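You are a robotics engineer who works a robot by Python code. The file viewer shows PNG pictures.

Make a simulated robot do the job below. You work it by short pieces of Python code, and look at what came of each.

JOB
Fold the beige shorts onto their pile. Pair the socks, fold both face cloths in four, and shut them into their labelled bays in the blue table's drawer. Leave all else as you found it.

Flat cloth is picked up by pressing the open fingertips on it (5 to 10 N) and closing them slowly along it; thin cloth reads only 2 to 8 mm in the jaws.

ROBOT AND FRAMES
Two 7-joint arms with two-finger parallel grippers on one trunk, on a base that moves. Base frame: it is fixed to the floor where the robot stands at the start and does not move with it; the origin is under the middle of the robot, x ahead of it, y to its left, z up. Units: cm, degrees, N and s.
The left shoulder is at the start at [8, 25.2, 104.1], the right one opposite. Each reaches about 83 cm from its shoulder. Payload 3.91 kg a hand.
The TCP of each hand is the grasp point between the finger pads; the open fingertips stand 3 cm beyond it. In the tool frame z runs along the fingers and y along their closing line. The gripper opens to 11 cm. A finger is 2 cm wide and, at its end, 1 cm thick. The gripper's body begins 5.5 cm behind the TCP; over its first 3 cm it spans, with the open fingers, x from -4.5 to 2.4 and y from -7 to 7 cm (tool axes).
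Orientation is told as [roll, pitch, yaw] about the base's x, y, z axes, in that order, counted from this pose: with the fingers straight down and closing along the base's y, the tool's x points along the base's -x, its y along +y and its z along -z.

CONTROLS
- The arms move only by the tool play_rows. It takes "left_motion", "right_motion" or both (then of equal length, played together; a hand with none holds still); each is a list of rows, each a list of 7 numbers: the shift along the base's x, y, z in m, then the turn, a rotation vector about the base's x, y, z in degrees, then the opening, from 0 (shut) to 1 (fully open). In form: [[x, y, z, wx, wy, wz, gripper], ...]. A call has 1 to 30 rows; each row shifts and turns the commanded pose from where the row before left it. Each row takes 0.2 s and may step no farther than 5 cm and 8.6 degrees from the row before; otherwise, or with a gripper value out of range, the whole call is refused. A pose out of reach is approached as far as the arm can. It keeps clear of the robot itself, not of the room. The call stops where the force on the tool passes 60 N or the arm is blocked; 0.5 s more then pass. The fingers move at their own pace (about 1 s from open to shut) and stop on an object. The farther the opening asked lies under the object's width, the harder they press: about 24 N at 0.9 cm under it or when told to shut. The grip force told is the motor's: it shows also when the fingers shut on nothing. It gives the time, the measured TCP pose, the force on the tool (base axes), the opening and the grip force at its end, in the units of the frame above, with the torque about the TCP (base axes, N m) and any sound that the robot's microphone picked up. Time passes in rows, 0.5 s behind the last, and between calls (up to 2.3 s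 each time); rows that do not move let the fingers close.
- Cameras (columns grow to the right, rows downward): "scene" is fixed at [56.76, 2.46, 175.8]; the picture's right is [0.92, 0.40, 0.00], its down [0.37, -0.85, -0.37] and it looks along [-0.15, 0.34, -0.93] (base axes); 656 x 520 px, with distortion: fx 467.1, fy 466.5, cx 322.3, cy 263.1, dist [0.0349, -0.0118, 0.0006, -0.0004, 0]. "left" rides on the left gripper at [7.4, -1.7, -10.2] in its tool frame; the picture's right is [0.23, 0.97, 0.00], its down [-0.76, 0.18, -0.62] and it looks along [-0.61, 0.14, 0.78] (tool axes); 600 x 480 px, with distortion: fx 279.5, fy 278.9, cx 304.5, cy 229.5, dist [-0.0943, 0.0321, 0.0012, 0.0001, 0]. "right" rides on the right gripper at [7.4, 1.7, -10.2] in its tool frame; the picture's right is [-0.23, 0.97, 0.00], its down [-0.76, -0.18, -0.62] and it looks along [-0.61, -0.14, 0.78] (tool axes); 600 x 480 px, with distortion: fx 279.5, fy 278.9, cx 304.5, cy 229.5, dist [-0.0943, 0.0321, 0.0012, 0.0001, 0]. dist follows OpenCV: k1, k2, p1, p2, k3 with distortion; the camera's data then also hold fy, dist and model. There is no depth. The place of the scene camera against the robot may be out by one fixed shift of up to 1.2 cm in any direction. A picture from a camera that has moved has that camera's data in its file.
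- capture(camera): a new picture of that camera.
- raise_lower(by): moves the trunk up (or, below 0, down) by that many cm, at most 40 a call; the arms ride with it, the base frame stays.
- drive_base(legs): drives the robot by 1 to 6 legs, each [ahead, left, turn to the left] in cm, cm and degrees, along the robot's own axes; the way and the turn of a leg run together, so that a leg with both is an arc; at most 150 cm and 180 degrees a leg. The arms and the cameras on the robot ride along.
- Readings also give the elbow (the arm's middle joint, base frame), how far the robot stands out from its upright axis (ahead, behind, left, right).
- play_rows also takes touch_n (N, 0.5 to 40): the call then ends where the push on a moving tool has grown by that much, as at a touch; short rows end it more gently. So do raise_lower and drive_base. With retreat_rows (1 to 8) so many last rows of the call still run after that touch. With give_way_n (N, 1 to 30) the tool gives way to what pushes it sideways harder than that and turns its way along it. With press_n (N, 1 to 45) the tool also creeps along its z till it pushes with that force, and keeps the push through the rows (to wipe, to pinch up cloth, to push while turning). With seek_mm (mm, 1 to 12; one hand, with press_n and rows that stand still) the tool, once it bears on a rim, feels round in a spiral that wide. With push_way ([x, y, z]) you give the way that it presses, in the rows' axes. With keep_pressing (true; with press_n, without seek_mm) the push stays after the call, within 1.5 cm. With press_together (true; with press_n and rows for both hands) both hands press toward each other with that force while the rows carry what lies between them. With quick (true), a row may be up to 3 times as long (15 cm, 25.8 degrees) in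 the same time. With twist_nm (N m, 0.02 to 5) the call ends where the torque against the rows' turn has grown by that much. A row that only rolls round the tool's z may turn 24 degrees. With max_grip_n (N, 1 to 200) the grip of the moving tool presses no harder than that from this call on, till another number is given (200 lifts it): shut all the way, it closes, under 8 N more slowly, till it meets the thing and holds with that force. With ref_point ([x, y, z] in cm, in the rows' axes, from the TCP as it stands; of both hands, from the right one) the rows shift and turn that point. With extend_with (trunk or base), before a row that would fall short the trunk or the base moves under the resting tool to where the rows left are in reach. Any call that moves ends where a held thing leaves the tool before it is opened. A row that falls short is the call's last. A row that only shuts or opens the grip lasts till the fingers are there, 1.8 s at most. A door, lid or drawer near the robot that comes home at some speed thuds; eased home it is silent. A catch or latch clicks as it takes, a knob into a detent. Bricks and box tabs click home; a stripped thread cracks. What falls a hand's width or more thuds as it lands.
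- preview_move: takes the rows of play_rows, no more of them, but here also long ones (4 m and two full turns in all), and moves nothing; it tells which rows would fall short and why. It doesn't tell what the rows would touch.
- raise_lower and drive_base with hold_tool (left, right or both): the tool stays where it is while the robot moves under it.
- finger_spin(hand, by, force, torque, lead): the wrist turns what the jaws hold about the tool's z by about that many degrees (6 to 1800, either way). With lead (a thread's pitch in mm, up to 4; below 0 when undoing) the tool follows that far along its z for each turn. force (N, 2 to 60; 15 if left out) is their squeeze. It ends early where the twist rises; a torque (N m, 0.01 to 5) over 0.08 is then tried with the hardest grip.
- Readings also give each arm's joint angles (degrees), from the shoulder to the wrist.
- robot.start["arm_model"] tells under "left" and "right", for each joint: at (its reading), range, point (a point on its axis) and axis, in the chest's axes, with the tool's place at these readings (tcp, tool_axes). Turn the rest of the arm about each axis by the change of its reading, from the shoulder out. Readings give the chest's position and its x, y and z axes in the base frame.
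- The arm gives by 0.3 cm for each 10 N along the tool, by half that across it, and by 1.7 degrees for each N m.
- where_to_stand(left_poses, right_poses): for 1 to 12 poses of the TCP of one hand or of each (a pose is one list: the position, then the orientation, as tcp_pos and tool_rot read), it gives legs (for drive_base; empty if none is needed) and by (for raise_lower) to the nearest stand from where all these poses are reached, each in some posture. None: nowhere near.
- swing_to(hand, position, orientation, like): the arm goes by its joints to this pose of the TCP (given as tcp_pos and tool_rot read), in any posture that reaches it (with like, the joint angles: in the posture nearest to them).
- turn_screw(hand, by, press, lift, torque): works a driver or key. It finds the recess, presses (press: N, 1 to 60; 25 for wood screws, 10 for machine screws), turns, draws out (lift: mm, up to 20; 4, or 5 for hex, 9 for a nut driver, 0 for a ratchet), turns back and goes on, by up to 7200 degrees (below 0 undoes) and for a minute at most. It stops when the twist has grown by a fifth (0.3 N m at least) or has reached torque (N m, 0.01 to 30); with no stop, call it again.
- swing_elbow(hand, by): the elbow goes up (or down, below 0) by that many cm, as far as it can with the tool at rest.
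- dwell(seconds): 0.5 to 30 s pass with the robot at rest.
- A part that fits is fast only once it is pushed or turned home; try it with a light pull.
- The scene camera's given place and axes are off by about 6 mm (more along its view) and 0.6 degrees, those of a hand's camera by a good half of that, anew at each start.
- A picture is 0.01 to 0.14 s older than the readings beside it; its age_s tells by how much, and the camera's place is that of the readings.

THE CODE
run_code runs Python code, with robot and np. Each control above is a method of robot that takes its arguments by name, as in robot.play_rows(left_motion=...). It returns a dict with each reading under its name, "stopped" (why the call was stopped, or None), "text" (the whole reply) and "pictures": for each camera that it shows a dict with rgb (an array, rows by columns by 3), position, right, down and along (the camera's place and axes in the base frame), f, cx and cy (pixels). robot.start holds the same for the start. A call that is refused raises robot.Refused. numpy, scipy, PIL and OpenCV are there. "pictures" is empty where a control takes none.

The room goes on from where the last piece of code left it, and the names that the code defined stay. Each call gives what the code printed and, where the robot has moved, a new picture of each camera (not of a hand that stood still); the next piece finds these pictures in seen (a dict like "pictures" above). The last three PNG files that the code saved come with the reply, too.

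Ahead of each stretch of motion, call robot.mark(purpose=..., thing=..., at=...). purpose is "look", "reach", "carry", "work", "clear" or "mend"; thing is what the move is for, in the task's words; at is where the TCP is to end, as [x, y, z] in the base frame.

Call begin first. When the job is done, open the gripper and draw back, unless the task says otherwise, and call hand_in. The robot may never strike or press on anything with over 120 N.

Request:
begin()

```text
The code runs in /workdir/runs/start0.
clock: 0.0
left_tcp_pos: [37.36, 40.64, 93.12]
left_tool_rot: [-0.1, 0.5, 0.2]
left_ft_force: [0.0, 0.0, 0.0]
left_moment: [0.0, 0.0, 0.0]
left_grip_width: 11.0
left_grasp_force: 0.1
left_joint angles: [25.5, 100.9, 17.7, 126.4, 104.7, -91.5, 39.1]
left_elbow: [11.89, 57.72, 110.79]
right_tcp_pos: [30.76, 3.4, 104.66]
right_tool_rot: [1.1, 1.2, -2.2]
right_ft_force: [0.0, 0.0, 0.0]
right_moment: [0.0, 0.0, 0.0]
right_grip_width: 11.0
right_grasp_force: 0.0
right_joint angles: [138.5, 4.2, -66.8, 110.6, -65.9, 104.9, -64.6]
right_elbow: [40.0, -24.89, 113.8]
trunk travel left (down, up): [-30.2, 21.2]
robot x, y, heading: [0.02, 0.01, 0.0]
stands out: [47.0, 32.0, 65.0, 32.0]
chest position: [6.36, -0.0, 105.18]
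chest axes: [[0.8338, 0.0, -0.552], [0.0, 1.0, 0.0], [0.552, 0.0, 0.8338]]
at 0 s; pictures: scene, right, left
```

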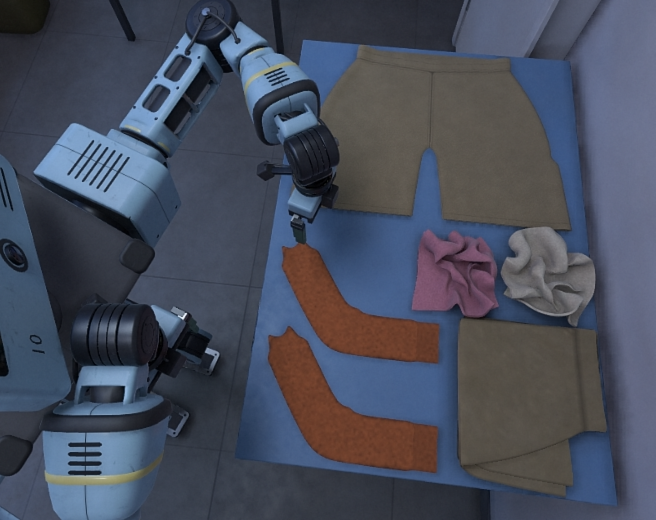

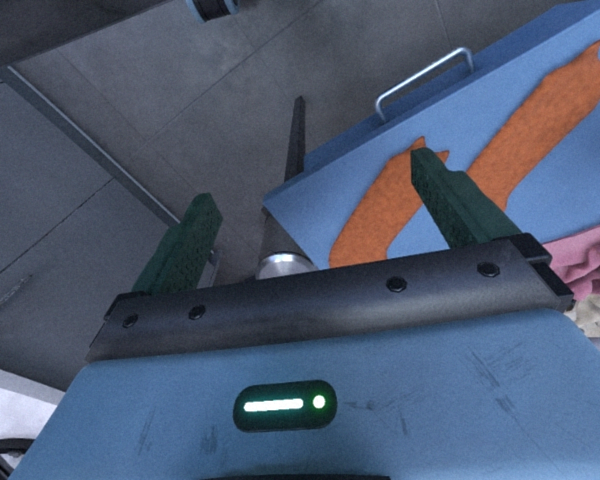

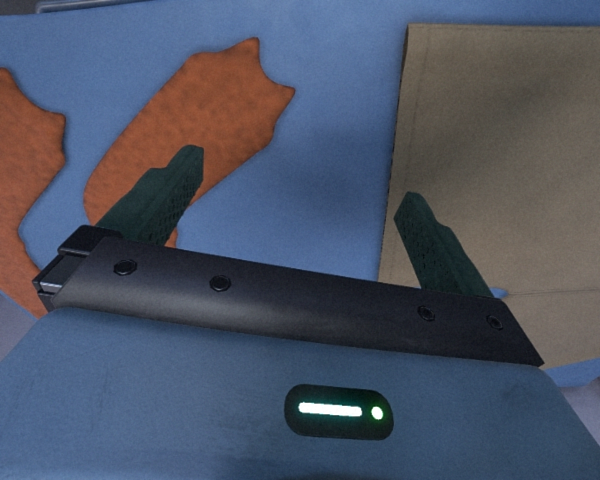

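```python
import numpy as np, cv2, json
from PIL import Image
print(robot.start.keys())
for k,v in robot.start.items():
    if k not in ('pictures','text'): print(k, v)
for c,p in robot.start['pictures'].items():
    print(c, {k:v for k,v in p.items() if k!='rgb'})
print([m for m in dir(robot) if not m.startswith('_')])
def save(img,name,scale=1,crop=None):
    im=Image.fromarray(np.asarray(img).astype(np.uint8))
    if crop: im=im.crop(crop)
    if scale!=1: im=im.resize((int(im.width*scale),int(im.height*scale)),Image.LANCZOS)
    im.save(name)
P0=robot.start['pictures']
save(P0['scene']['rgb'],'s0.png',2.6,(220,20,640,520))
save(P0['right']['rgb'],'r0.png',2)
save(P0['left']['rgb'],'l0.png',2)
```

```text
dict_keys(['stopped', 'text', 'clock', 'left_tcp_pos', 'left_tool_rot', 'left_ft_force', 'left_moment', 'left_grip_width', 'left_grasp_force', 'left_joint angles', 'left_elbow', 'right_tcp_pos', 'right_tool_rot', 'right_ft_force', 'right_moment', 'right_grip_width', 'right_grasp_force', 'right_joint angles', 'right_elbow', 'trunk travel left (down, up)', 'robot x, y, heading', 'stands out', 'chest position', 'chest axes', 'pictures', 'arm_model'])
stopped None
clock 0.0
left_tcp_pos [37.36, 40.64, 93.12]
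left_tool_rot [-0.1, 0.5, 0.2]
left_ft_force [0.0, 0.0, 0.0]
left_moment [0.0, 0.0, 0.0]
left_grip_width 11.0
left_grasp_force 0.1
left_joint angles [25.5, 100.9, 17.7, 126.4, 104.7, -91.5, 39.1]
left_elbow [11.89, 57.72, 110.79]
right_tcp_pos [30.76, 3.4, 104.66]
right_tool_rot [1.1, 1.2, -2.2]
right_ft_force [0.0, 0.0, 0.0]
right_moment [0.0, 0.0, 0.0]
right_grip_width 11.0
right_grasp_force 0.0
right_joint angles [138.5, 4.2, -66.8, 110.6, -65.9, 104.9, -64.6]
right_elbow [40.0, -24.89, 113.8]
trunk travel left (down, up) [-30.2, 21.2]
robot x, y, heading [0.02, 0.01, 0.0]
stands out [47.0, 32.0, 65.0, 32.0]
chest position [6.36, -0.0, 105.18]
chest axes [[0.8338, 0.0, -0.552], [0.0, 1.0, 0.0], [0.552, 0.0, 0.8338]]
arm_model {'left': {'at': [25.52, 100.86, 17.66, 126.39, 104.68, -91.5, 39.14], 'range': [[-66.0, 170.0], [-23.0, 147.0], [-147.0, 147.0], [2.0, 144.0], [-164.0, 164.0], [-115.0, 115.0], [-172.0, 172.0]], 'point': [[2.0, 18.2, 0.0], [2.0, 25.2, 0.0], [1.19, 35.01, 1.7], [1.49, 57.71, 7.7], [8.86, 53.8, 13.7], [22.17, 40.67, 23.02], [25.16, 40.66, 18.4]], 'axis': [[0.0, -1.0, 0.0], [0.9025, 0.0, 0.4308], [0.0812, -0.9821, -0.1701], [0.6769, 0.1796, -0.7138], [-0.6371, 0.6287, -0.4459], [-0.5283, -0.7774, -0.3414], [-0.5444, 0.0016, 0.8388]], 'slides': [False, False, False, False, False, False, False], 'tcp': [32.51, 40.64, 7.08], 'tool_axes': [[-0.8388, -0.0028, -0.5444], [-0.0015, 1.0, -0.0028], [0.5444, -0.0016, -0.8388]]}, 'right': {'at': [138.47, 4.16, -66.76, 110.6, -65.9, 104.91, -64.63], 'range': [[-66.0, 170.0], [-23.0, 147.0], [-147.0, 147.0], [2.0, 144.0], [-164.0, 164.0], [-115.0, 115.0], [-172.0, 172.0]], 'point': [[2.0, -18.2, 0.0], [2.0, -25.2, 0.0], [8.6, -25.92, 7.45], [23.26, -24.87, 25.78], [20.25, -15.42, 28.49], [10.48, 3.03, 29.1], [13.42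, 3.14, 24.45]], 'axis': [[0.0, -1.0, 0.0], [0.7486, 0.0, -0.6631], [0.6613, -0.0726, 0.7466], [-0.7068, -0.3935, 0.5878], [-0.4677, 0.8834, 0.029], [-0.773, -0.393, -0.498], [0.5345, 0.0194, -0.845]], 'slides': [False, False, False, False, False, False, False], 'tcp': [20.63, 3.4, 13.04], 'tool_axes': [[-0.8449, 0.0388, -0.5335], [0.0224, 0.9991, 0.0372], [0.5345, 0.0194, -0.845]]}}
scene {'position': array([ 56.76,   2.46, 175.8 ]), 'right': array([0.9156, 0.4021, 0.    ]), 'down': array([ 0.3742, -0.852 , -0.3661]), 'along': array([-0.1472,  0.3352, -0.9306]), 'f': 467.1, 'cx': 322.3, 'cy': 263.1, 'fy': 466.5, 'dist': array([ 0.0349, -0.0118,  0.0006, -0.0004,  0.    ]), 'model': 'radial', 'age_s': 0.035}
right {'position': array([ 23.72,   5.23, 114.83]), 'right': array([0.2656, 0.964 , 0.0119]), 'down': array([ 0.767 , -0.2187,  0.6032]), 'along': array([ 0.5841, -0.151 , -0.7975]), 'f': 279.5, 'cx': 304.5, 'cy': 229.5, 'fy': 278.9, 'dist': array([-0.0943,  0.0321,  0.0012,  0.0001,  0.    ]), 'model': 'radial', 'age_s': 0.041}
left {'position': array([ 30.12,  38.87, 103.33]), 'right': array([-2.296e-01,  9.733e-01, -6.000e-04]), 'down': array([0.7672, 0.1814, 0.6153]), 'along': array([ 0.5989,  0.1408, -0.7883]), 'f': 279.5, 'cx': 304.5, 'cy': 229.5, 'fy': 278.9, 'dist': array([-0.0943,  0.0321,  0.0012,  0.0001,  0.    ]), 'model': 'radial', 'age_s': 0.046}
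['Refused', 'start']
at 0 s; pictures: s0.png, r0.png, l0.png
```

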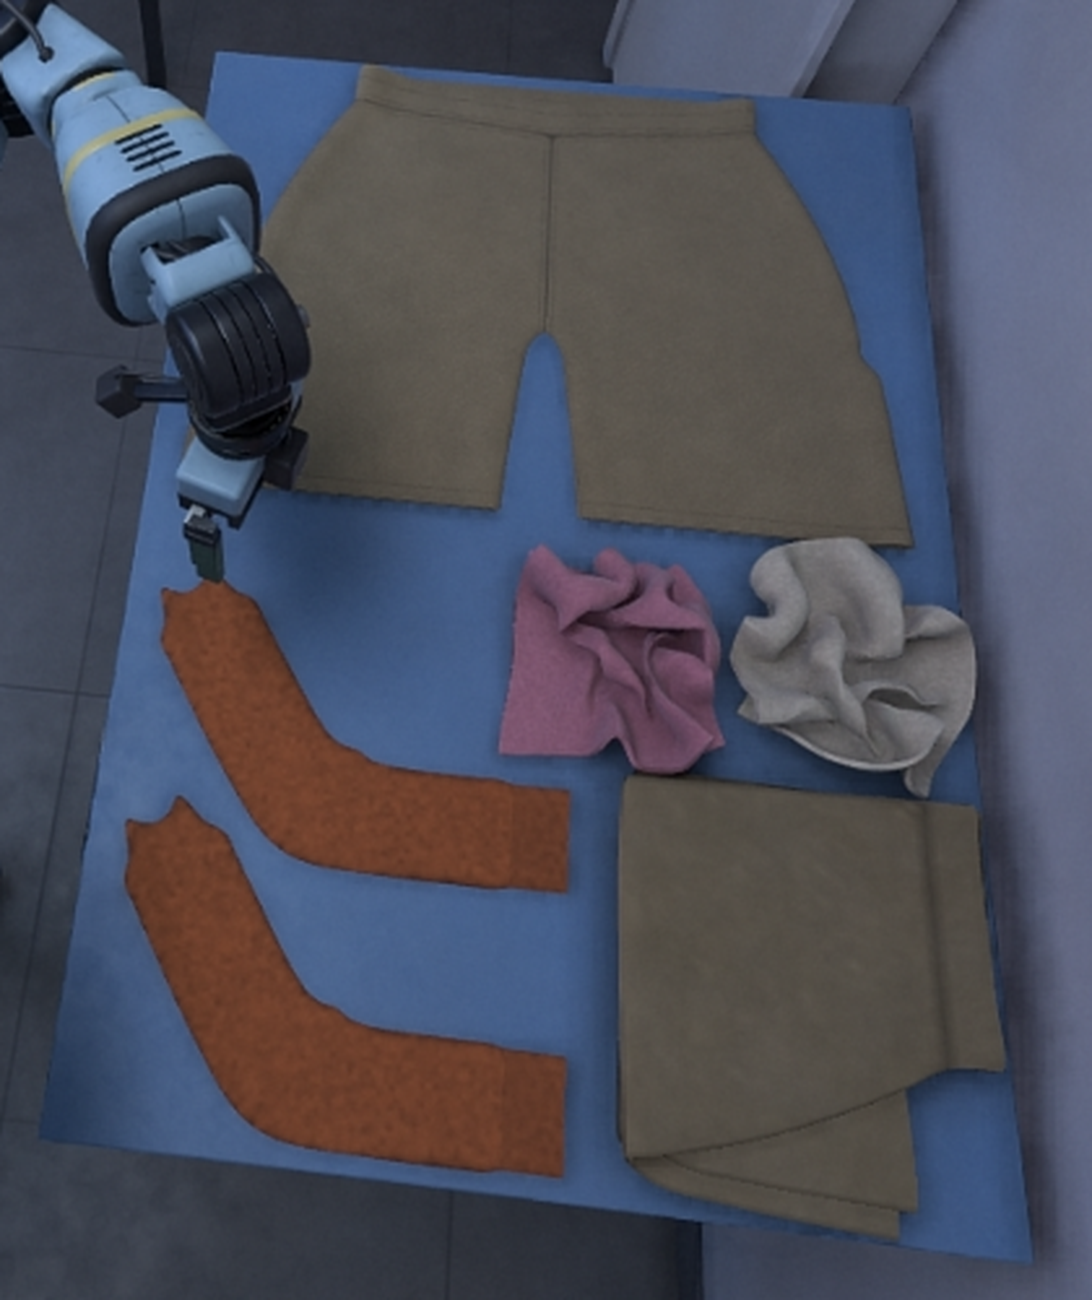

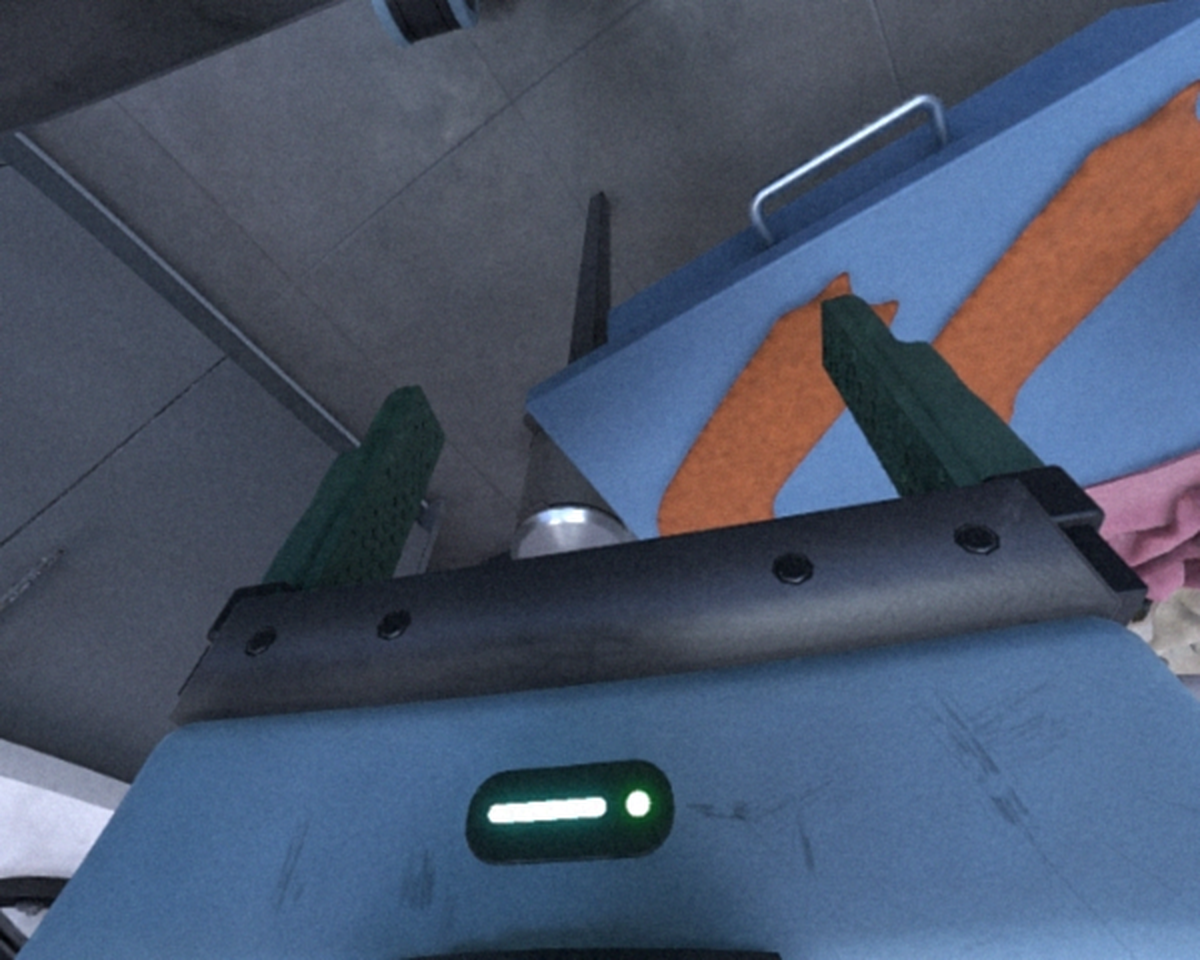

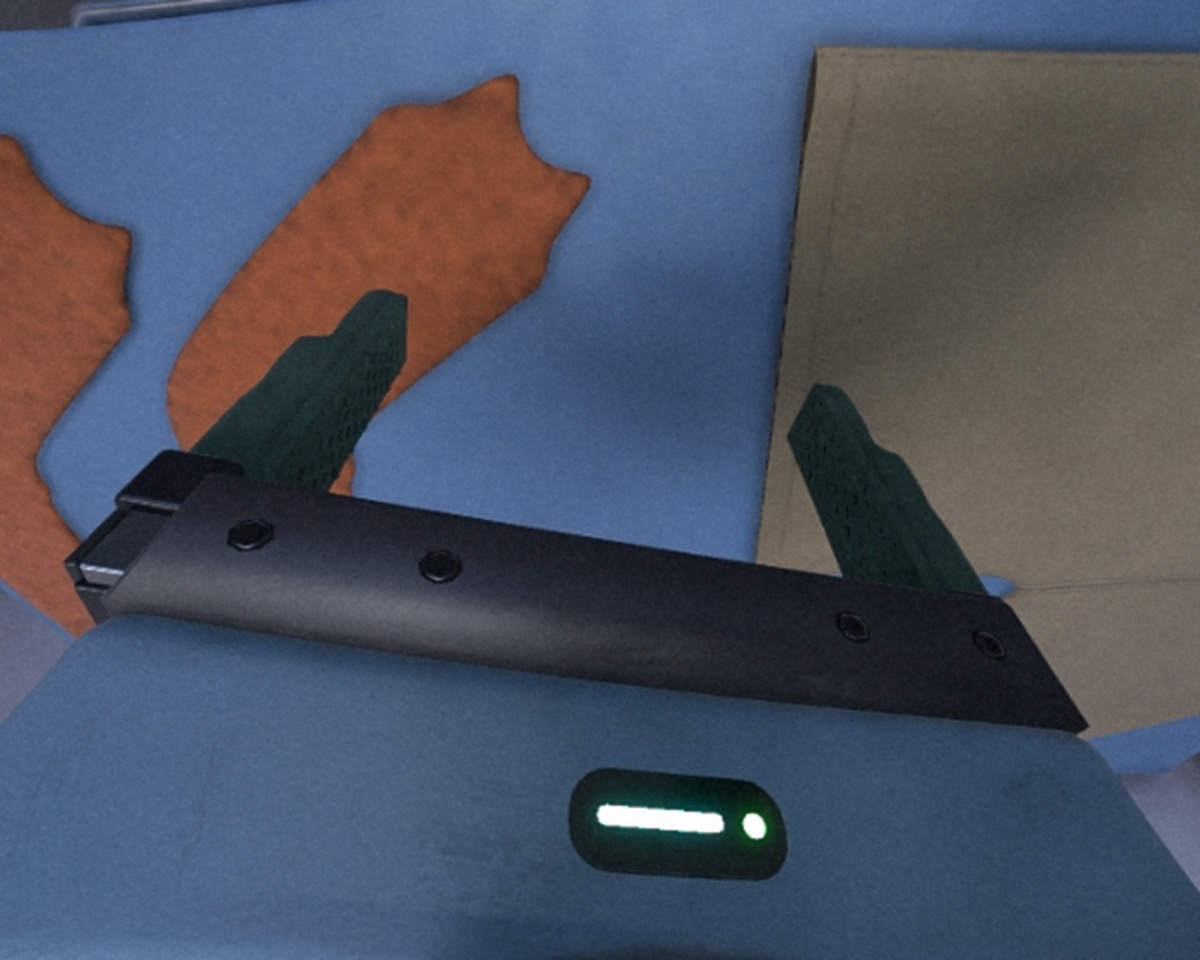

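```python
from scipy.spatial.transform import Rotation as Rot
def K(p): return np.array([[p['f'],0,p['cx']],[0,p.get('fy',p['f']),p['cy']],[0,0,1.]])
def camR(p): return np.array([p['right'],p['down'],p['along']],float)
def ray(p,uv):
    x=cv2.undistortPointsIter(np.array([[uv]],float),K(p),np.array(p['dist'],float),None,None,(cv2.TERM_CRITERIA_COUNT|cv2.TERM_CRITERIA_EPS,60,1e-9))[0,0]
    d=camR(p).T@np.array([x[0],x[1],1.]); return np.array(p['position'],float), d/np.linalg.norm(d)
def onz(p,uv,z):
    o,d=ray(p,uv); return o+d*(z-o[2])/d[2]
def proj(p,X):
    X=np.atleast_2d(np.array(X,float)); c=(X-np.array(p['position']))@camR(p).T
    uv,_=cv2.projectPoints(c,np.zeros(3),np.zeros(3),K(p),np.array(p['dist'],float)); return uv[:,0,:]
def tri(obs):
    A=np.zeros((3,3));b=np.zeros(3);rs=[]
    for p,uv in obs:
        o,d=ray(p,uv);M=np.eye(3)-np.outer(d,d);A+=M;b+=M@o;rs.append((o,M))
    X=np.linalg.solve(A,b); return X.round(2),[round(float(np.linalg.norm(M@(X-o))),2) for o,M in rs]
S,L,Rr=P0['scene'],P0['left'],P0['right']
sc=lambda x,y:(220+x/2.6-0.3,20+y/2.6-0.3)
h=lambda x,y:(x/2-0.25,y/2-0.25)
print('sockB tip1',tri([(S,sc(163,589)),(L,h(513,76))]))
print('sockB tip2',tri([(S,sc(220,579)),(L,h(590,178))]))
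print('sockA tip1',tri([(S,sc(127,820)),(L,h(10,136)),(Rr,h(846,273))]))
print('sockA tip2',tri([(S,sc(180,797)),(L,h(129,231)),(Rr,h(898,302))]))
print('corner',tri([(S,sc(40,1138)),(Rr,h(527,402))]))
print('crotch',tri([(S,sc(545,331)),(L,h(1015,590))]))
```

```text
sockB tip1 (array([31.98, 36.2 , 81.88]), [0.39, 0.39])
sockB tip2 (array([35.23, 39.68, 79.14]), [0.75, 0.75])
sockA tip1 (array([38.09, 17.35, 80.5 ]), [0.36, 0.47, 0.67])
sockA tip2 (array([41.  , 20.69, 80.38]), [0.39, 0.57, 0.63])
corner (array([42.42, -5.64, 80.21]), [0.02, 0.02])
crotch (array([53.55, 75.32, 78.92]), [0.72, 0.72])
at 0 s; pictures: none, as the robot has not moved
```

```python
ZT=79.5
for n,uv in dict(NL=sc(217,51),FL=sc(911,105),FR=sc(1031,1262),NR=sc(40,1138)).items():
    print(n,onz(S,uv,ZT).round(1))
a=onz(S,sc(217,51),ZT);b=onz(S,sc(40,1138),ZT);c=onz(S,sc(1031,1262),ZT);d=onz(S,sc(911,105),ZT)
print(np.linalg.norm(a-b),np.linalg.norm(c-d),np.linalg.norm(b-c),np.linalg.norm(a-d))
print(np.degrees(np.arctan2(*(c-b)[1::-1])),np.degrees(np.arctan2(*(d-a)[1::-1])),np.degrees(np.arctan2(*(a-b)[1::-1]))-90,np.degrees(np.arctan2(*(d-c)[1::-1]))-90)
```

```text
NL [10.6 94.8 79.5]
FL [ 78.1 116.1  79.5]
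FR [109.3  15.4  79.5]
NR [42.3 -5.7 79.5]
105.37039856956596 105.41986511753966 70.23899796099296 70.86014628209823
17.457476934010202 17.496748562384152 17.543502822873293 17.205876061783982
at 0 s; pictures: none, as the robot has not moved
```

```python
TH=17.45
O=np.array([42.3,-5.7]); 
EU=np.array([np.cos(np.radians(TH)),np.sin(np.radians(TH))]); EV=np.array([-EU[1],EU[0]])
def W(u,v,z=None):
    xy=O+u*EU+v*EV; return np.array([xy[0],xy[1],ZT if z is None else z])
def T(X):
    d=np.array(X[:2])-O; return np.array([d@EU,d@EV,X[2]])
def ortho(p,name,z=None,ur=(-8,76),vr=(-6,110),s=10,grid=10,gain=1.5,pts=None):
    z=ZT if z is None else z
    us=np.arange(ur[0],ur[1],1/s); vs=np.arange(vr[1],vr[0],-1/s)
    U,V=np.meshgrid(us,vs)
    X=np.stack([O[0]+U*EU[0]+V*EV[0],O[1]+U*EU[1]+V*EV[1],np.full_like(U,z)],-1)
    c=(X-np.array(p['position']))@camR(p).T
    x=c[...,0]/c[...,2];y=c[...,1]/c[...,2];r2=x*x+y*y
    k1,k2,p1,p2,k3=p['dist']; f=1+k1*r2+k2*r2**2+k3*r2**3
    xd=x*f+2*p1*x*y+p2*(r2+2*x*x); yd=y*f+p1*(r2+2*y*y)+2*p2*x*y
    mx=(p['f']*xd+p['cx']);my=(p['fy']*yd+p['cy'])
    bad=(c[...,2]<=0.5)|(r2>3.0); mx[bad]=-10
    im=cv2.remap(np.ascontiguousarray(p['rgb']),mx.astype(np.float32),my.astype(np.float32),cv2.INTER_CUBIC)
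    im=np.clip(im.astype(float)*gain,0,255).astype(np.uint8)
    if grid:
        ov=im.copy()
        for u in np.arange(np.ceil(ur[0]/grid)*grid,ur[1],grid):
            x=int(round((u-ur[0])*s)); cv2.line(ov,(x,0),(x,im.shape[0]),(255,255,255),1)
        for v in np.arange(np.ceil(vr[0]/grid)*grid,vr[1],grid):
            y=int(round((vr[1]-v)*s)); cv2.line(ov,(0,y),(im.shape[1],y),(255,255,255),1)
        im=cv2.addWeighted(im,0.75,ov,0.25,0)
        for u in np.arange(np.ceil(ur[0]/grid)*grid,ur[1],grid):
            cv2.putText(im,'%g'%u,(int((u-ur[0])*s)+2,14),0,0.5,(255,255,0),1)
        for v in np.arange(np.ceil(vr[0]/grid)*grid,vr[1],grid):
            cv2.putText(im,'%g'%v,(2,int((vr[1]-v)*s)-2),0,0.5,(255,255,0),1)
    if pts is not None:
        for q in pts: cv2.circle(im,(int((q[0]-ur[0])*s),int((vr[1]-q[1])*s)),4,(255,0,0),-1)
    if name: Image.fromarray(im).save(name)
    return im
ortho(S,'o0.png',grid=5);
ortho(S,'o1.png',z=ZT+2,ur=(34,76),vr=(-4,60),s=18,grid=5,gain=1.8);
print(T(np.array([0,0,0])), T(np.array([8,25.2,104])), T(np.array([8,-25.2,104])))
```

```text
[-38.64403338  18.12232556   0.        ] [-23.45539143  39.76360915 104.        ] [-38.5690113   -8.31693259 104.        ]
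at 0 s; pictures: o0.png, o1.png
```

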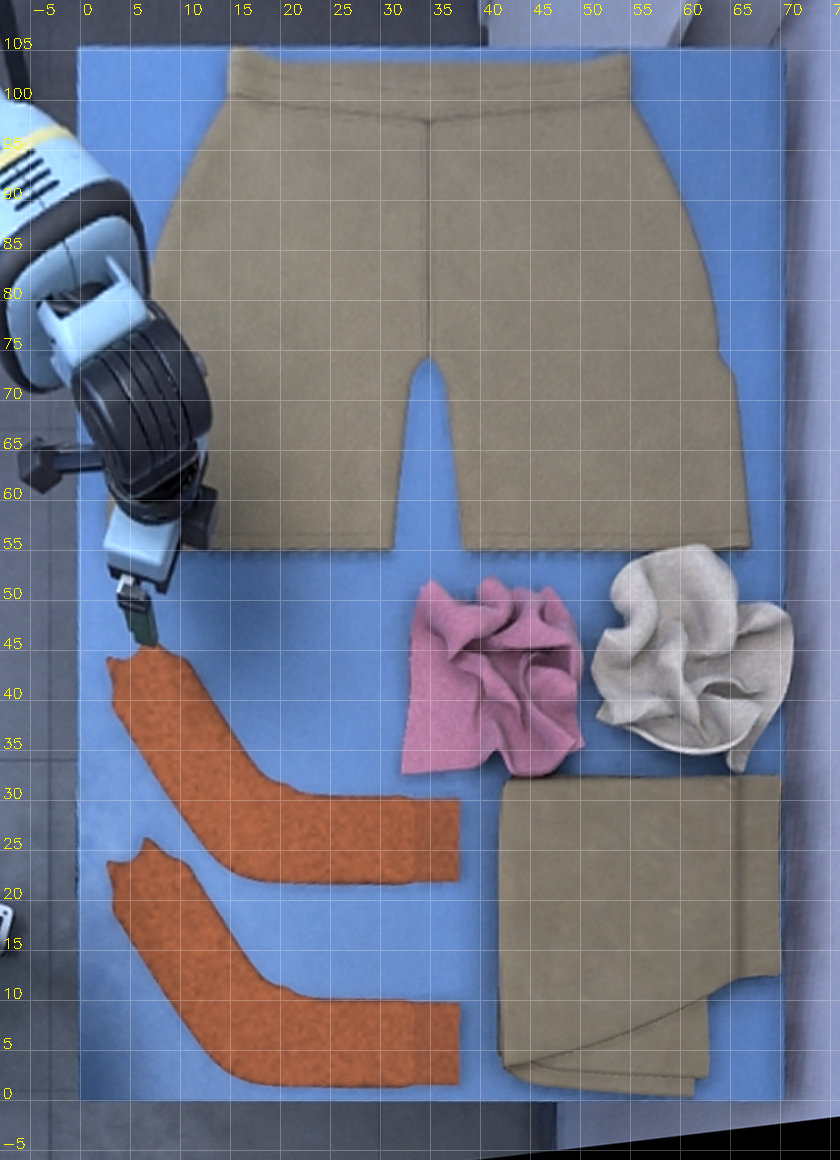

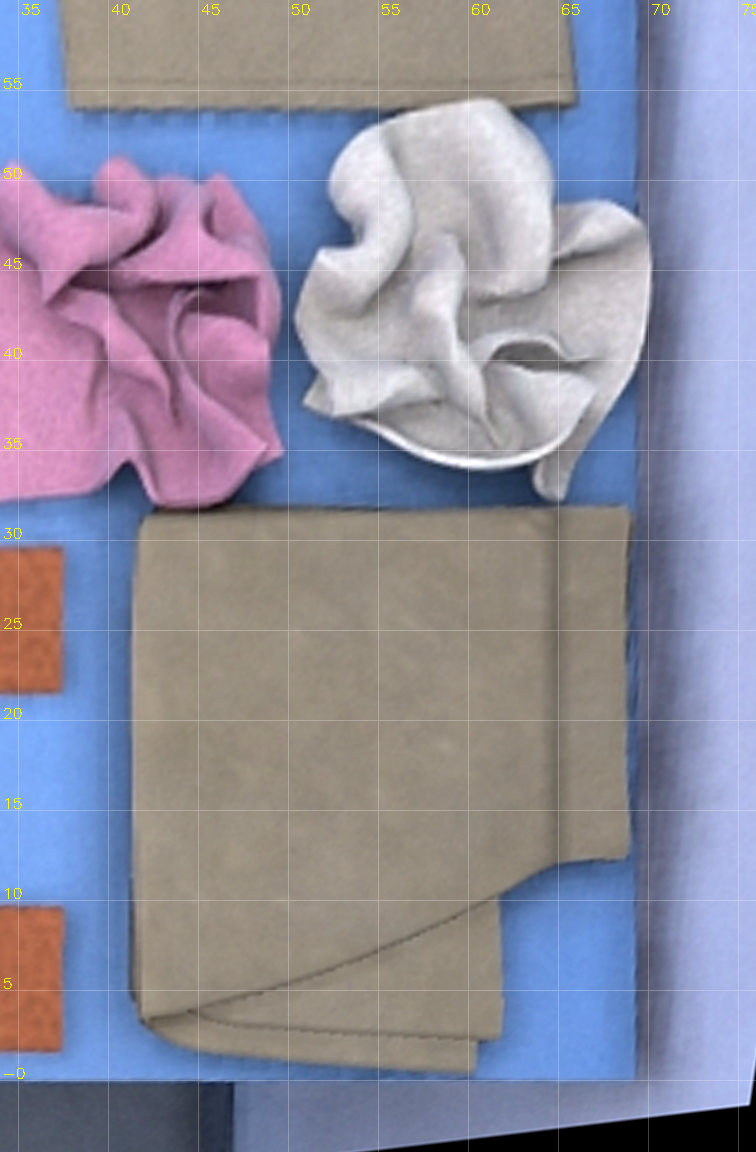

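```python
def br(img,g=0.6): return (255*(np.asarray(img)/255.)**g).astype(np.uint8)
save(br(S['rgb']),'s1.png',2)
print('handle foot R',[T(onz(Rr,h(770,243),z)).round(1) for z in (70,72,74)])
print('handle L corner',[T(onz(Rr,h(930,98),z)).round(1) for z in (70,72,74)])
print('handle R corner',[T(onz(Rr,h(755,205),z)).round(1) for z in (70,72,74)])
print('handle in L',[T(onz(L,h(78,10),z)).round(1) for z in (70,72,74)])
def pose(u,v,z,rot): return [*map(float,W(u,v,z)),*rot]
for lp,rp in [((52,100,82.5),(62,60,82.5)),((45,100,82.5),(45,60,82.5)),((35,100,82.5),(35,60,82.5))]:
    try:
        r=robot.where_to_stand(left_poses=[pose(*lp,[0,0,TH])],right_poses=[pose(*rp,[0,0,TH])]); print(r['text'])
    except Exception as e: print(e)
```

```text
handle foot R [array([ 3.2, 20.4, 70. ]), array([ 2.4, 20.2, 72. ]), array([ 1.6, 20. , 74. ])]
handle L corner [array([-0.2, 34.4, 70. ]), array([-0.8, 33.6, 72. ]), array([-1.5, 32.7, 74. ])]
handle R corner [array([-0.1, 20.6, 70. ]), array([-0.7, 20.4, 72. ]), array([-1.4, 20.2, 74. ])]
handle in L [array([-1.9, 20.6, 70. ]), array([-1.6, 22.1, 72. ]), array([-1.4, 23.7, 74. ])]
legs: None
by: None
legs: [[15.0, 52.5, 0.0], [0.0, 0.0, 15.0]]
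by: 0.0
legs: [[15.0, 45.0, 0.0], [0.0, 0.0, 15.0]]
by: 0.0
at 0 s; pictures: scene, s1.png
```

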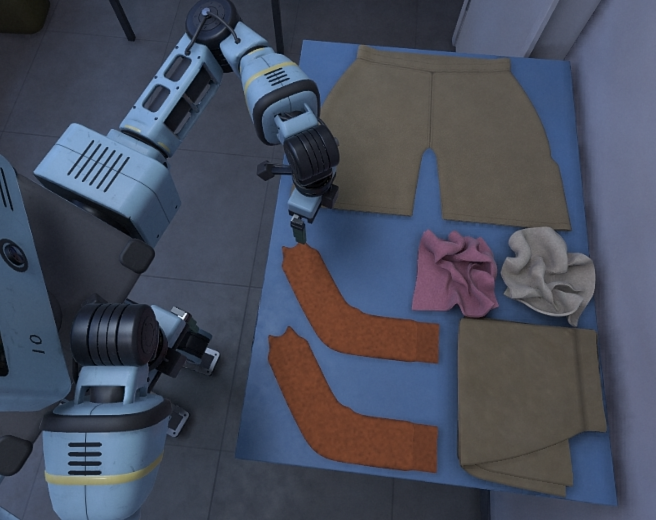

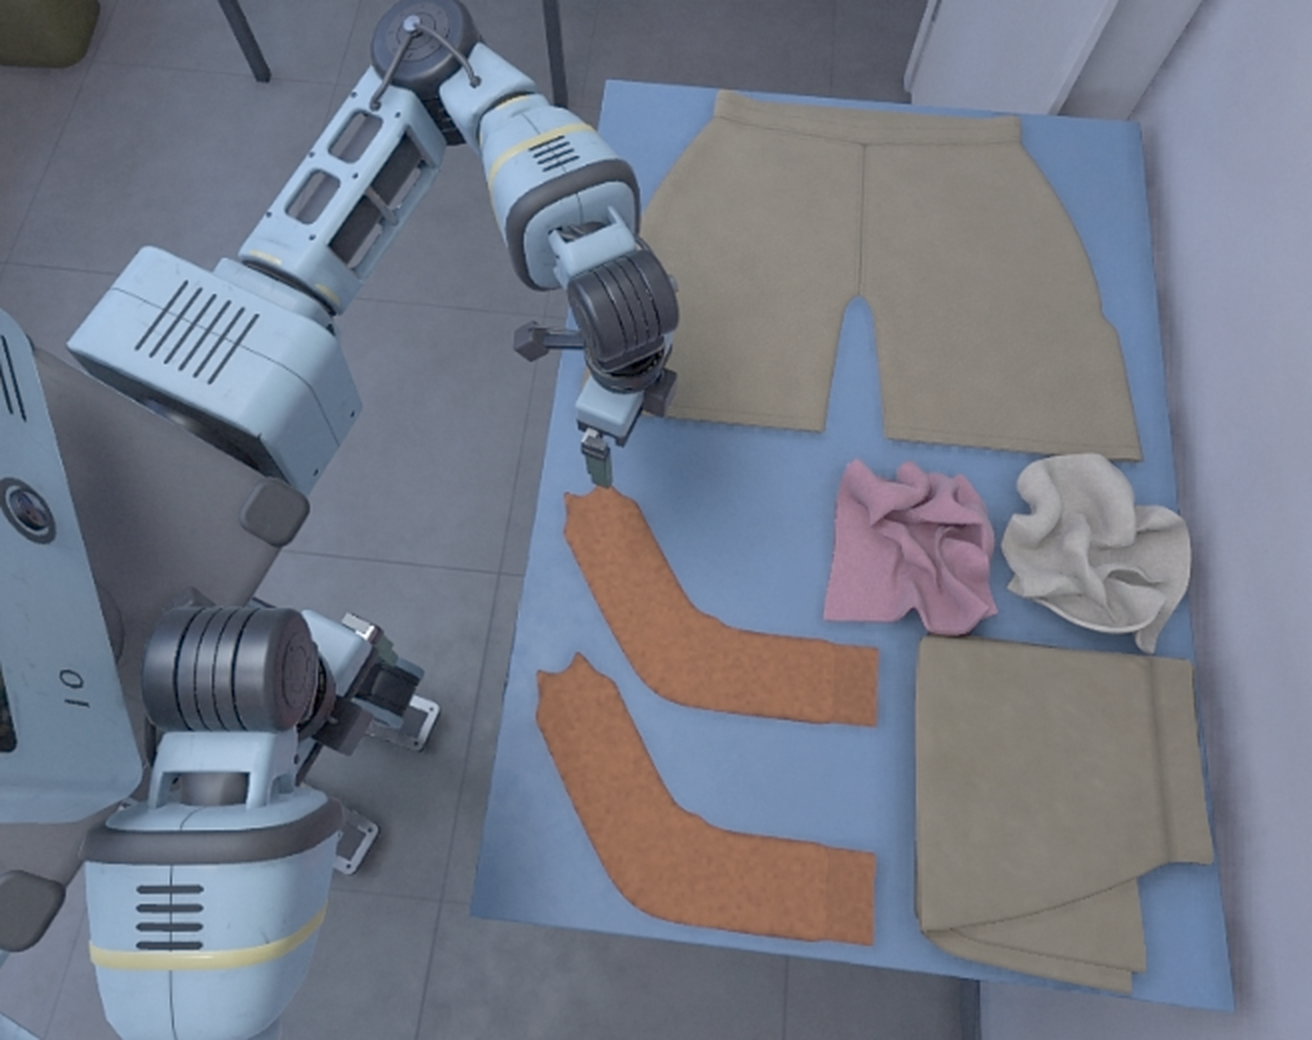

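```python
for n,X in dict(tcp=[30.76,3.4,104.66],f1=[30.76,9,101.7],f2=[30.76,-2,101.7],cam=Rr['position'],ltcp=[37.36,40.64,93.12],lf=[37.36,35,90.12],lcam=L['position']).items(): print(n,proj(S,X).round(0))
for n,uv in dict(cornerL=(150,258),cornerR=(25,470),leg1=(131,39),leg2=(280,54),br1=(210,360),br2=(178,420),bin=(40,30),cab=(455,48),wallfoot=(490,505)).items():
    print(n,[ (onz(S,uv,z).round(1), T(onz(S,uv,z)).round(1)) for z in (0,25)])
for n,uv in dict(ring=(283,262),leg=(299,97),brk=(213,262),panel1=(5,68),panel2=(178,222)).items():
    print(n,[ T(onz(Rr,uv,z)).round(1) for z in (0,30,60)])
save(br(S['rgb']),'s1.png',5,(40,270,260,470))
save(br(Rr['rgb']),'r1.png',5,(160,80,400,300))
```

```text
tcp [[166. 367.]]
f1 [[190. 337.]]
f2 [[153. 403.]]
cam [[103. 320.]]
ltcp [[310. 215.]]
lf [[299. 245.]]
lcam [[268. 182.]]
cornerL [(array([-35.7,  39.8,   0. ]), array([-60.8,  66.8,   0. ])), (array([-22.6,  34.5,  25. ]), array([-49.8,  57.8,  25. ]))]
cornerR [(array([-33. , -43.9,   0. ]), array([-83.3, -13.8,   0. ])), (array([-20.3, -37.3,  25. ]), array([-69.2, -11.4,  25. ]))]
leg1 [(array([-104.8,  136.6,    0. ]), array([-97.7, 179.9,   0. ])), (array([-81.9, 117.5,  25. ]), array([-81.5, 154.8,  25. ]))]
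leg2 [(array([-34. , 157.9,   0. ]), array([-23.7, 179. ,   0. ])), (array([-21.1, 135.8,  25. ]), array([-18., 154.,  25.]))]
br1 [(array([ 6.3, 13.4,  0. ]), array([-28.6,  29. ,   0. ])), (array([13.4, 11.8, 25. ]), array([-22.3,  25.4,  25. ]))]
br2 [(array([ 6.2, -9.6,  0. ]), array([-35.7,   7.1,   0. ])), (array([13.4, -7.9, 25. ]), array([-28.3,   6.6,  25. ]))]
bin [(array([-148.3,  123.2,    0. ]), array([-143.2,  180.1,    0. ])), (array([-119.1,  106. ,   25. ]), array([-120.5,  155. ,   25. ]))]
cab [(array([ 42.9, 195.6,   0. ]), array([ 60.9, 191.8,   0. ])), (array([ 44.8, 168.1,  25. ]), array([ 54.5, 165.1,  25. ]))]
wallfoot [(array([114.8,   9. ,   0. ]), array([73.6, -7.7,  0. ])), (array([106.6,   8.1,  25. ]), array([65.4, -6.1, 25. ]))]
ring [array([ 72. , -52.6,   0. ]), array([ 49.4, -34.7,  30. ]), array([ 26.8, -16.8,  60. ])]
leg [array([4.2, 3.1, 0. ]), array([-0.7,  6.4, 30. ]), array([-5.5,  9.8, 60. ])]
brk [array([ 50.1, -86. ,   0. ]), array([ 33.3, -59.4,  30. ]), array([ 16.4, -32.7,  60. ])]
panel1 [array([-65.5, -81.9,   0. ]), array([-52.2, -56.3,  30. ]), array([-38.8, -30.7,  60. ])]
panel2 [array([ 19.6, -81.3,   0. ]), array([ 10.7, -55.9,  30. ]), array([  1.8, -30.5,  60. ])]
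at 0 s; pictures: s1.png, r1.png
```

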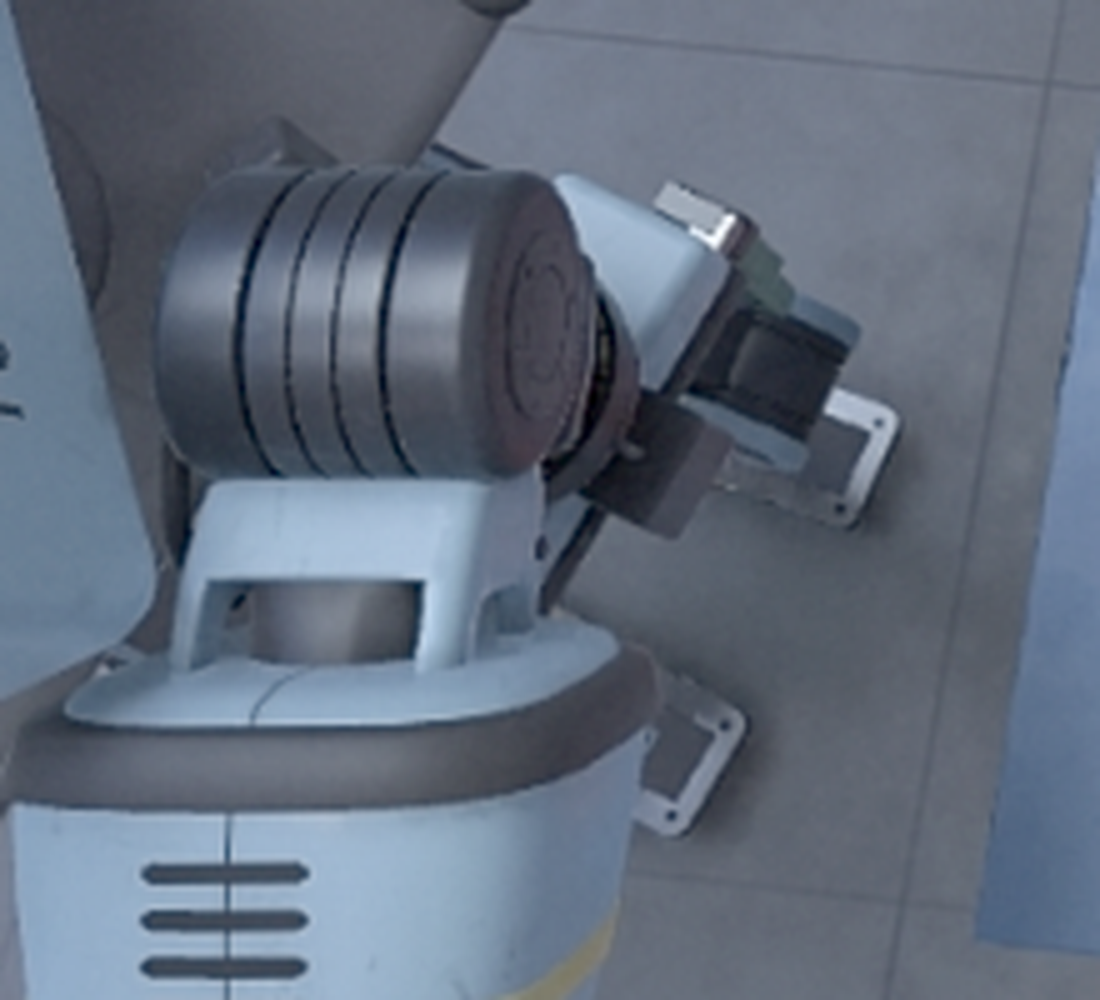

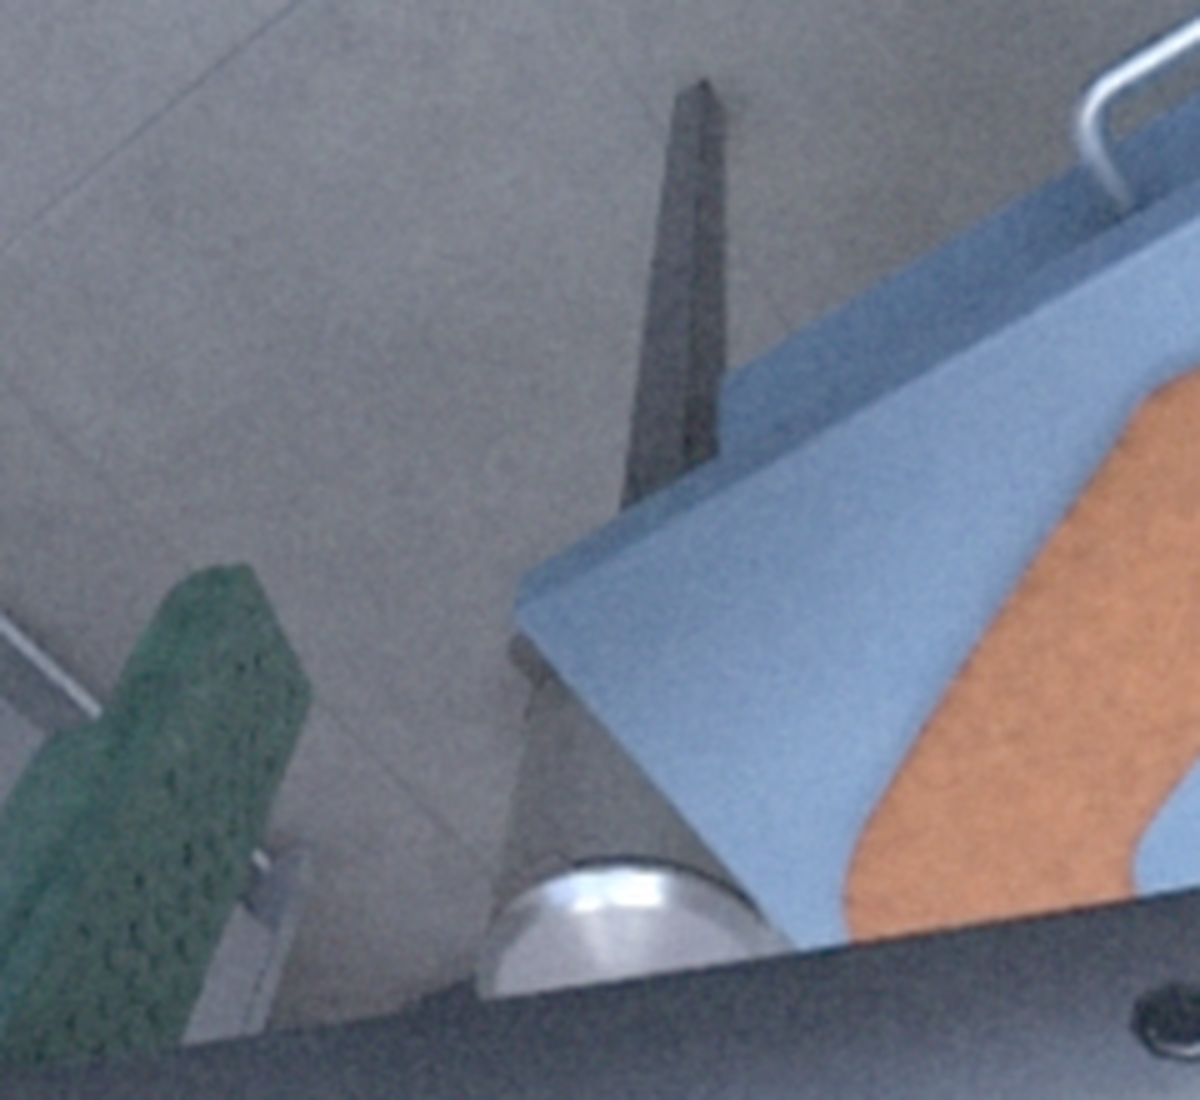

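```python
print('knee',tri([(S,(197,345)),(Rr,(212,8))]))
R0=np.diag([-1.,1,-1])
def rpy2R(r): return Rot.from_euler('xyz',r,degrees=True).as_matrix()@R0
def R2rpy(R): return Rot.from_matrix(R@R0.T).as_euler('xyz',degrees=True)
def Rz(a): return Rot.from_euler('z',a,degrees=True).as_matrix()
def Ry(a): return Rot.from_euler('y',a,degrees=True).as_matrix()
def Rx(a): return Rot.from_euler('x',a,degrees=True).as_matrix()
def ori(yaw=0,tilt=0,dirn=0):
    # yaw about vertical in table frame; then fingers lean by tilt toward table direction dirn (0=+u, 90=+v)
    return Rz(TH+dirn)@Ry(-tilt)@Rz(-dirn+yaw)@R0
def wts(lp=None,rp=None):
    f=lambda ps:[[*map(float,W(*p)),*map(float,R2rpy(R))] for p,R in ps]
    kw={}
    if lp: kw['left_poses']=f(lp)
    if rp: kw['right_poses']=f(rp)
    r=robot.where_to_stand(**kw)
    if r.get('legs') is None: return None
    x,y,a=BASE
    for l in r['legs']:
        x+=l[0]*np.cos(np.radians(a))-l[1]*np.sin(np.radians(a)); y+=l[0]*np.sin(np.radians(a))+l[1]*np.cos(np.radians(a)); a+=l[2]
    return T([x,y,0])[:2].round(1), round(a-TH,1), r['by'], r['legs']
BASE=[0,0,0]
print(ori(0,30)[:,2])
for t in (0,15,25,35):
    print(t,wts([((53,101,82.5),ori(0,t))],[((65,59,82.5),ori(0,t))]))
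for u in (50,54,58,62,66):
    print(u,wts([((u,100,82.5),ori(0,0))],[((u,50,82.5),ori(0,0))]))
```

```text
knee (array([ 26.9 ,   5.37, 100.53]), [5.84, 5.84])
[ 0.4769895   0.14993671 -0.8660254 ]
0 None
15 (array([-13.5,  73.1]), 12.6, 0.0, [[7.5, 60.0, 0.0], [0.0, 0.0, 30.0]])
25 (array([-13.5,  73.1]), 12.6, 0.0, [[7.5, 60.0, 0.0], [0.0, 0.0, 30.0]])
35 (array([-13.5,  73.1]), 12.6, 0.0, [[7.5, 60.0, 0.0], [0.0, 0.0, 30.0]])
50 (array([-8.6, 63.7]), -2.4, 0.0, [[15.0, 52.5, 0.0], [0.0, 0.0, 15.0]])
54 (array([-8.6, 63.7]), -2.4, 0.0, [[15.0, 52.5, 0.0], [0.0, 0.0, 15.0]])
58 (array([-8.6, 63.7]), -2.4, 0.0, [[15.0, 52.5, 0.0], [0.0, 0.0, 15.0]])
62 None
66 None
at 0 s; pictures: scene
```

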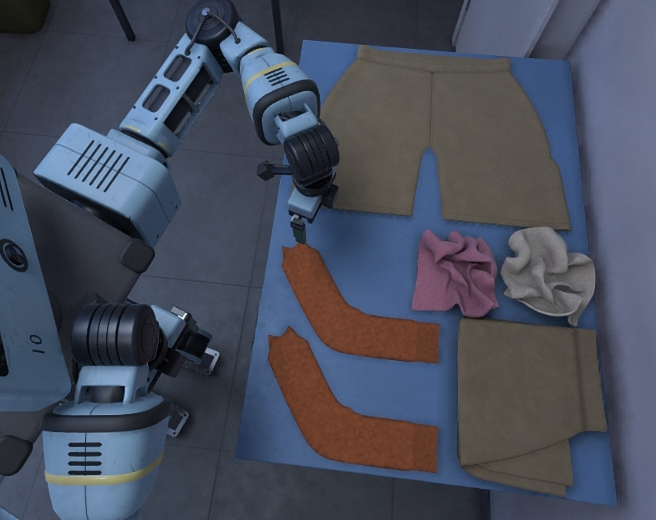

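```python
from scipy.interpolate import PchipInterpolator, CubicSpline
from scipy.spatial.transform import Slerp
cur=dict(robot.start)
def upd(r):
    global BASE
    for k,v in r.items():
        if k!='pictures': cur[k]=v
    BASE=list(cur['robot x, y, heading']); return r
def hp(hand):
    return np.array(cur[hand+'_tcp_pos'],float), rpy2R(cur[hand+'_tool_rot'])
def tip(hand):
    p,R=hp(hand); t=T(p+3*R[:,2]); t[2]-=ZT; return t
def st(r=None,j=False):
    if r is not None:
        if r.get('stopped'): print('STOPPED:',r['stopped'])
        for l in r['text'].split('\n'):
            if l.split(':')[0] not in r and l.strip(): print('  >',l)
    for hd in ('left','right'):
        print(hd,'tip',tip(hd).round(2),'rot',cur[hd+'_tool_rot'],'F',cur[hd+'_ft_force'],'w',cur[hd+'_grip_width'],'gf',cur[hd+'_grasp_force'],'elb',T(cur[hd+'_elbow']).round(0), cur[hd+'_joint angles'] if j else '')
    print('base',T([*BASE[:2],0])[:2].round(1),round(BASE[2]-TH,2),'chest',cur['chest position'],'t',cur['clock'])
GR={'left':11.,'right':11.}
def tcp_of(t,R): return W(t[0],t[1],ZT+t[2])-3*R[:,2]
def plan(L=None,R=None,v=4.0,w=7.5,ease=True,n=None):
    H={k:x for k,x in (('left',L),('right',R)) if x}
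    m=len(next(iter(H.values())))
    Ps={};Rs={};Gs={}
    for hd,ws in H.items():
        assert len(ws)==m
        p,Rm=hp(hd); Ps[hd]=[p+3*Rm[:,2]];Rs[hd]=[Rm];Gs[hd]=[GR[hd]]
        for wp in ws:
            t,Rw,g=(list(wp)+[None,None])[:3]
            Ps[hd].append(Ps[hd][-1] if t is None else W(t[0],t[1],ZT+t[2]))
            Rs[hd].append(Rs[hd][-1] if Rw is None else Rw); Gs[hd].append(Gs[hd][-1] if g is None else g)
    vs=np.broadcast_to(v,(m,)); d=[]
    for i in range(m):
        d.append(max([0.3]+[max(np.linalg.norm(Ps[hd][i+1]-Ps[hd][i])/vs[i],np.degrees(Rot.from_matrix(Rs[hd][i+1]@Rs[hd][i].T).magnitude())/w) for hd in H]))
    s=np.r_[0,np.cumsum(d)]
    N=n or max(1,int(np.ceil(s[-1]+(1.5 if ease else 0))))
    while True:
        sp=np.ones(N)
        if ease and N>=4: sp[0]=sp[-1]=0.45; sp[1]=sp[-2]=0.8
        tt=np.clip(np.r_[0,np.cumsum(sp)]/sp.sum()*s[-1],0,s[-1])
        out={};ok=True
        for hd in H:
            P=PchipInterpolator(s,np.array(Ps[hd]))(tt); Q=Slerp(s,Rot.from_matrix(np.array(Rs[hd])))(tt); G=np.interp(tt,s,Gs[hd])
            P=P-3*Q.as_matrix()[:,:,2]
            dp=np.diff(P,axis=0); dq=(Q[1:]*Q[:-1].inv()).as_rotvec(degrees=True)
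            if np.linalg.norm(dp,axis=1).max()>4.95 or np.linalg.norm(dq,axis=1).max()>8.5: ok=False
            out[hd]=np.c_[dp/100,dq,np.clip(G[1:]/11,0,1)].tolist()
        if ok: return out
        N+=1
def play(rows,**kw):
    N=len(next(iter(rows.values()))); k=int(np.ceil(N/30)); sz=int(np.ceil(N/k))
    for i in range(0,N,sz):
        r=upd(robot.play_rows(**{hd+'_motion':x[i:i+sz] for hd,x in rows.items()},**kw))
        for hd,x in rows.items(): GR[hd]=x[min(i+sz,N)-1][6]*11
        if r.get('stopped'): break
    return r
def prev(rows):
    N=len(next(iter(rows.values())))
    k=int(np.ceil(N/30)); out={}
    for hd,x in rows.items():
        x=np.array(x); y=[]
        for i in range(0,N,k):
            c=x[i:i+k]; q=Rot.identity()
            for rr in c: q=Rot.from_rotvec(rr[3:6],degrees=True)*q
            y.append([*c[:,:3].sum(0),*q.as_rotvec(degrees=True),c[-1,6]])
        out[hd+'_motion']=[[float(a) for a in b] for b in y]
    r=robot.preview_move(**out); print('preview',N,'rows:',r['text']); return r
def go(L=None,R=None,v=4.0,w=7.5,ease=True,n=None,**kw):
    r=play(plan(L,R,v,w,ease,n),**kw); st(r); return r
def mark(purpose,thing,t): robot.mark(purpose=purpose,thing=thing,at=[float(x) for x in W(t[0],t[1],ZT+t[2]+3).round(1)])
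def leg_to(u,v,hd,base=None):
    x,y,a=base or BASE; d=W(u,v)[:2]-[x,y]; da=hd+TH-a
    b=np.radians(a+da/2); k=1 if abs(da)<1e-3 else np.radians(da/2)/np.sin(np.radians(da/2))
    return [float(k*(d[0]*np.cos(b)+d[1]*np.sin(b))),float(k*(-d[0]*np.sin(b)+d[1]*np.cos(b))),float(da)]
upd(robot.start)
l1=leg_to(-30,40,0); l2=leg_to(-13,80,0,[*W(-30,40)[:2],TH]); print(l1,l2)
mark('reach','beige shorts',(64,59,10))
r=upd(robot.drive_base(legs=[l1,l2])); st(r,True)
```

```text
[5.2242140823903584, 23.01774012301292, 17.45] [16.999999999999996, 40.00000000000001, 0.0]
STOPPED: stopped in leg 2: the robot was blocked (the scanner: something stands in the base's way); the commanded pose is now the measured one
left tip [ 22.15 117.3   10.62] rot [-0.1, 0.5, 18.3] F [0.0, -0.1, 0.0] w 11.0 gf 0.1 elb [ -4. 134. 111.] [25.2, 100.8, 17.5, 126.4, 104.5, -91.2, 39.1]
right tip [15.95 80.04 22.15] rot [1.0, 1.3, 15.8] F [-0.2, 0.5, 0.2] w 11.0 gf 0.0 elb [ 26.  53. 111.] [133.2, 1.8, -62.4, 110.7, -69.0, 110.3, -62.2]
base [-14.9  76.3] 0.55 chest [11.4, 64.59, 105.33] t 11.0
at 11 s; pictures: scene, right, left
```

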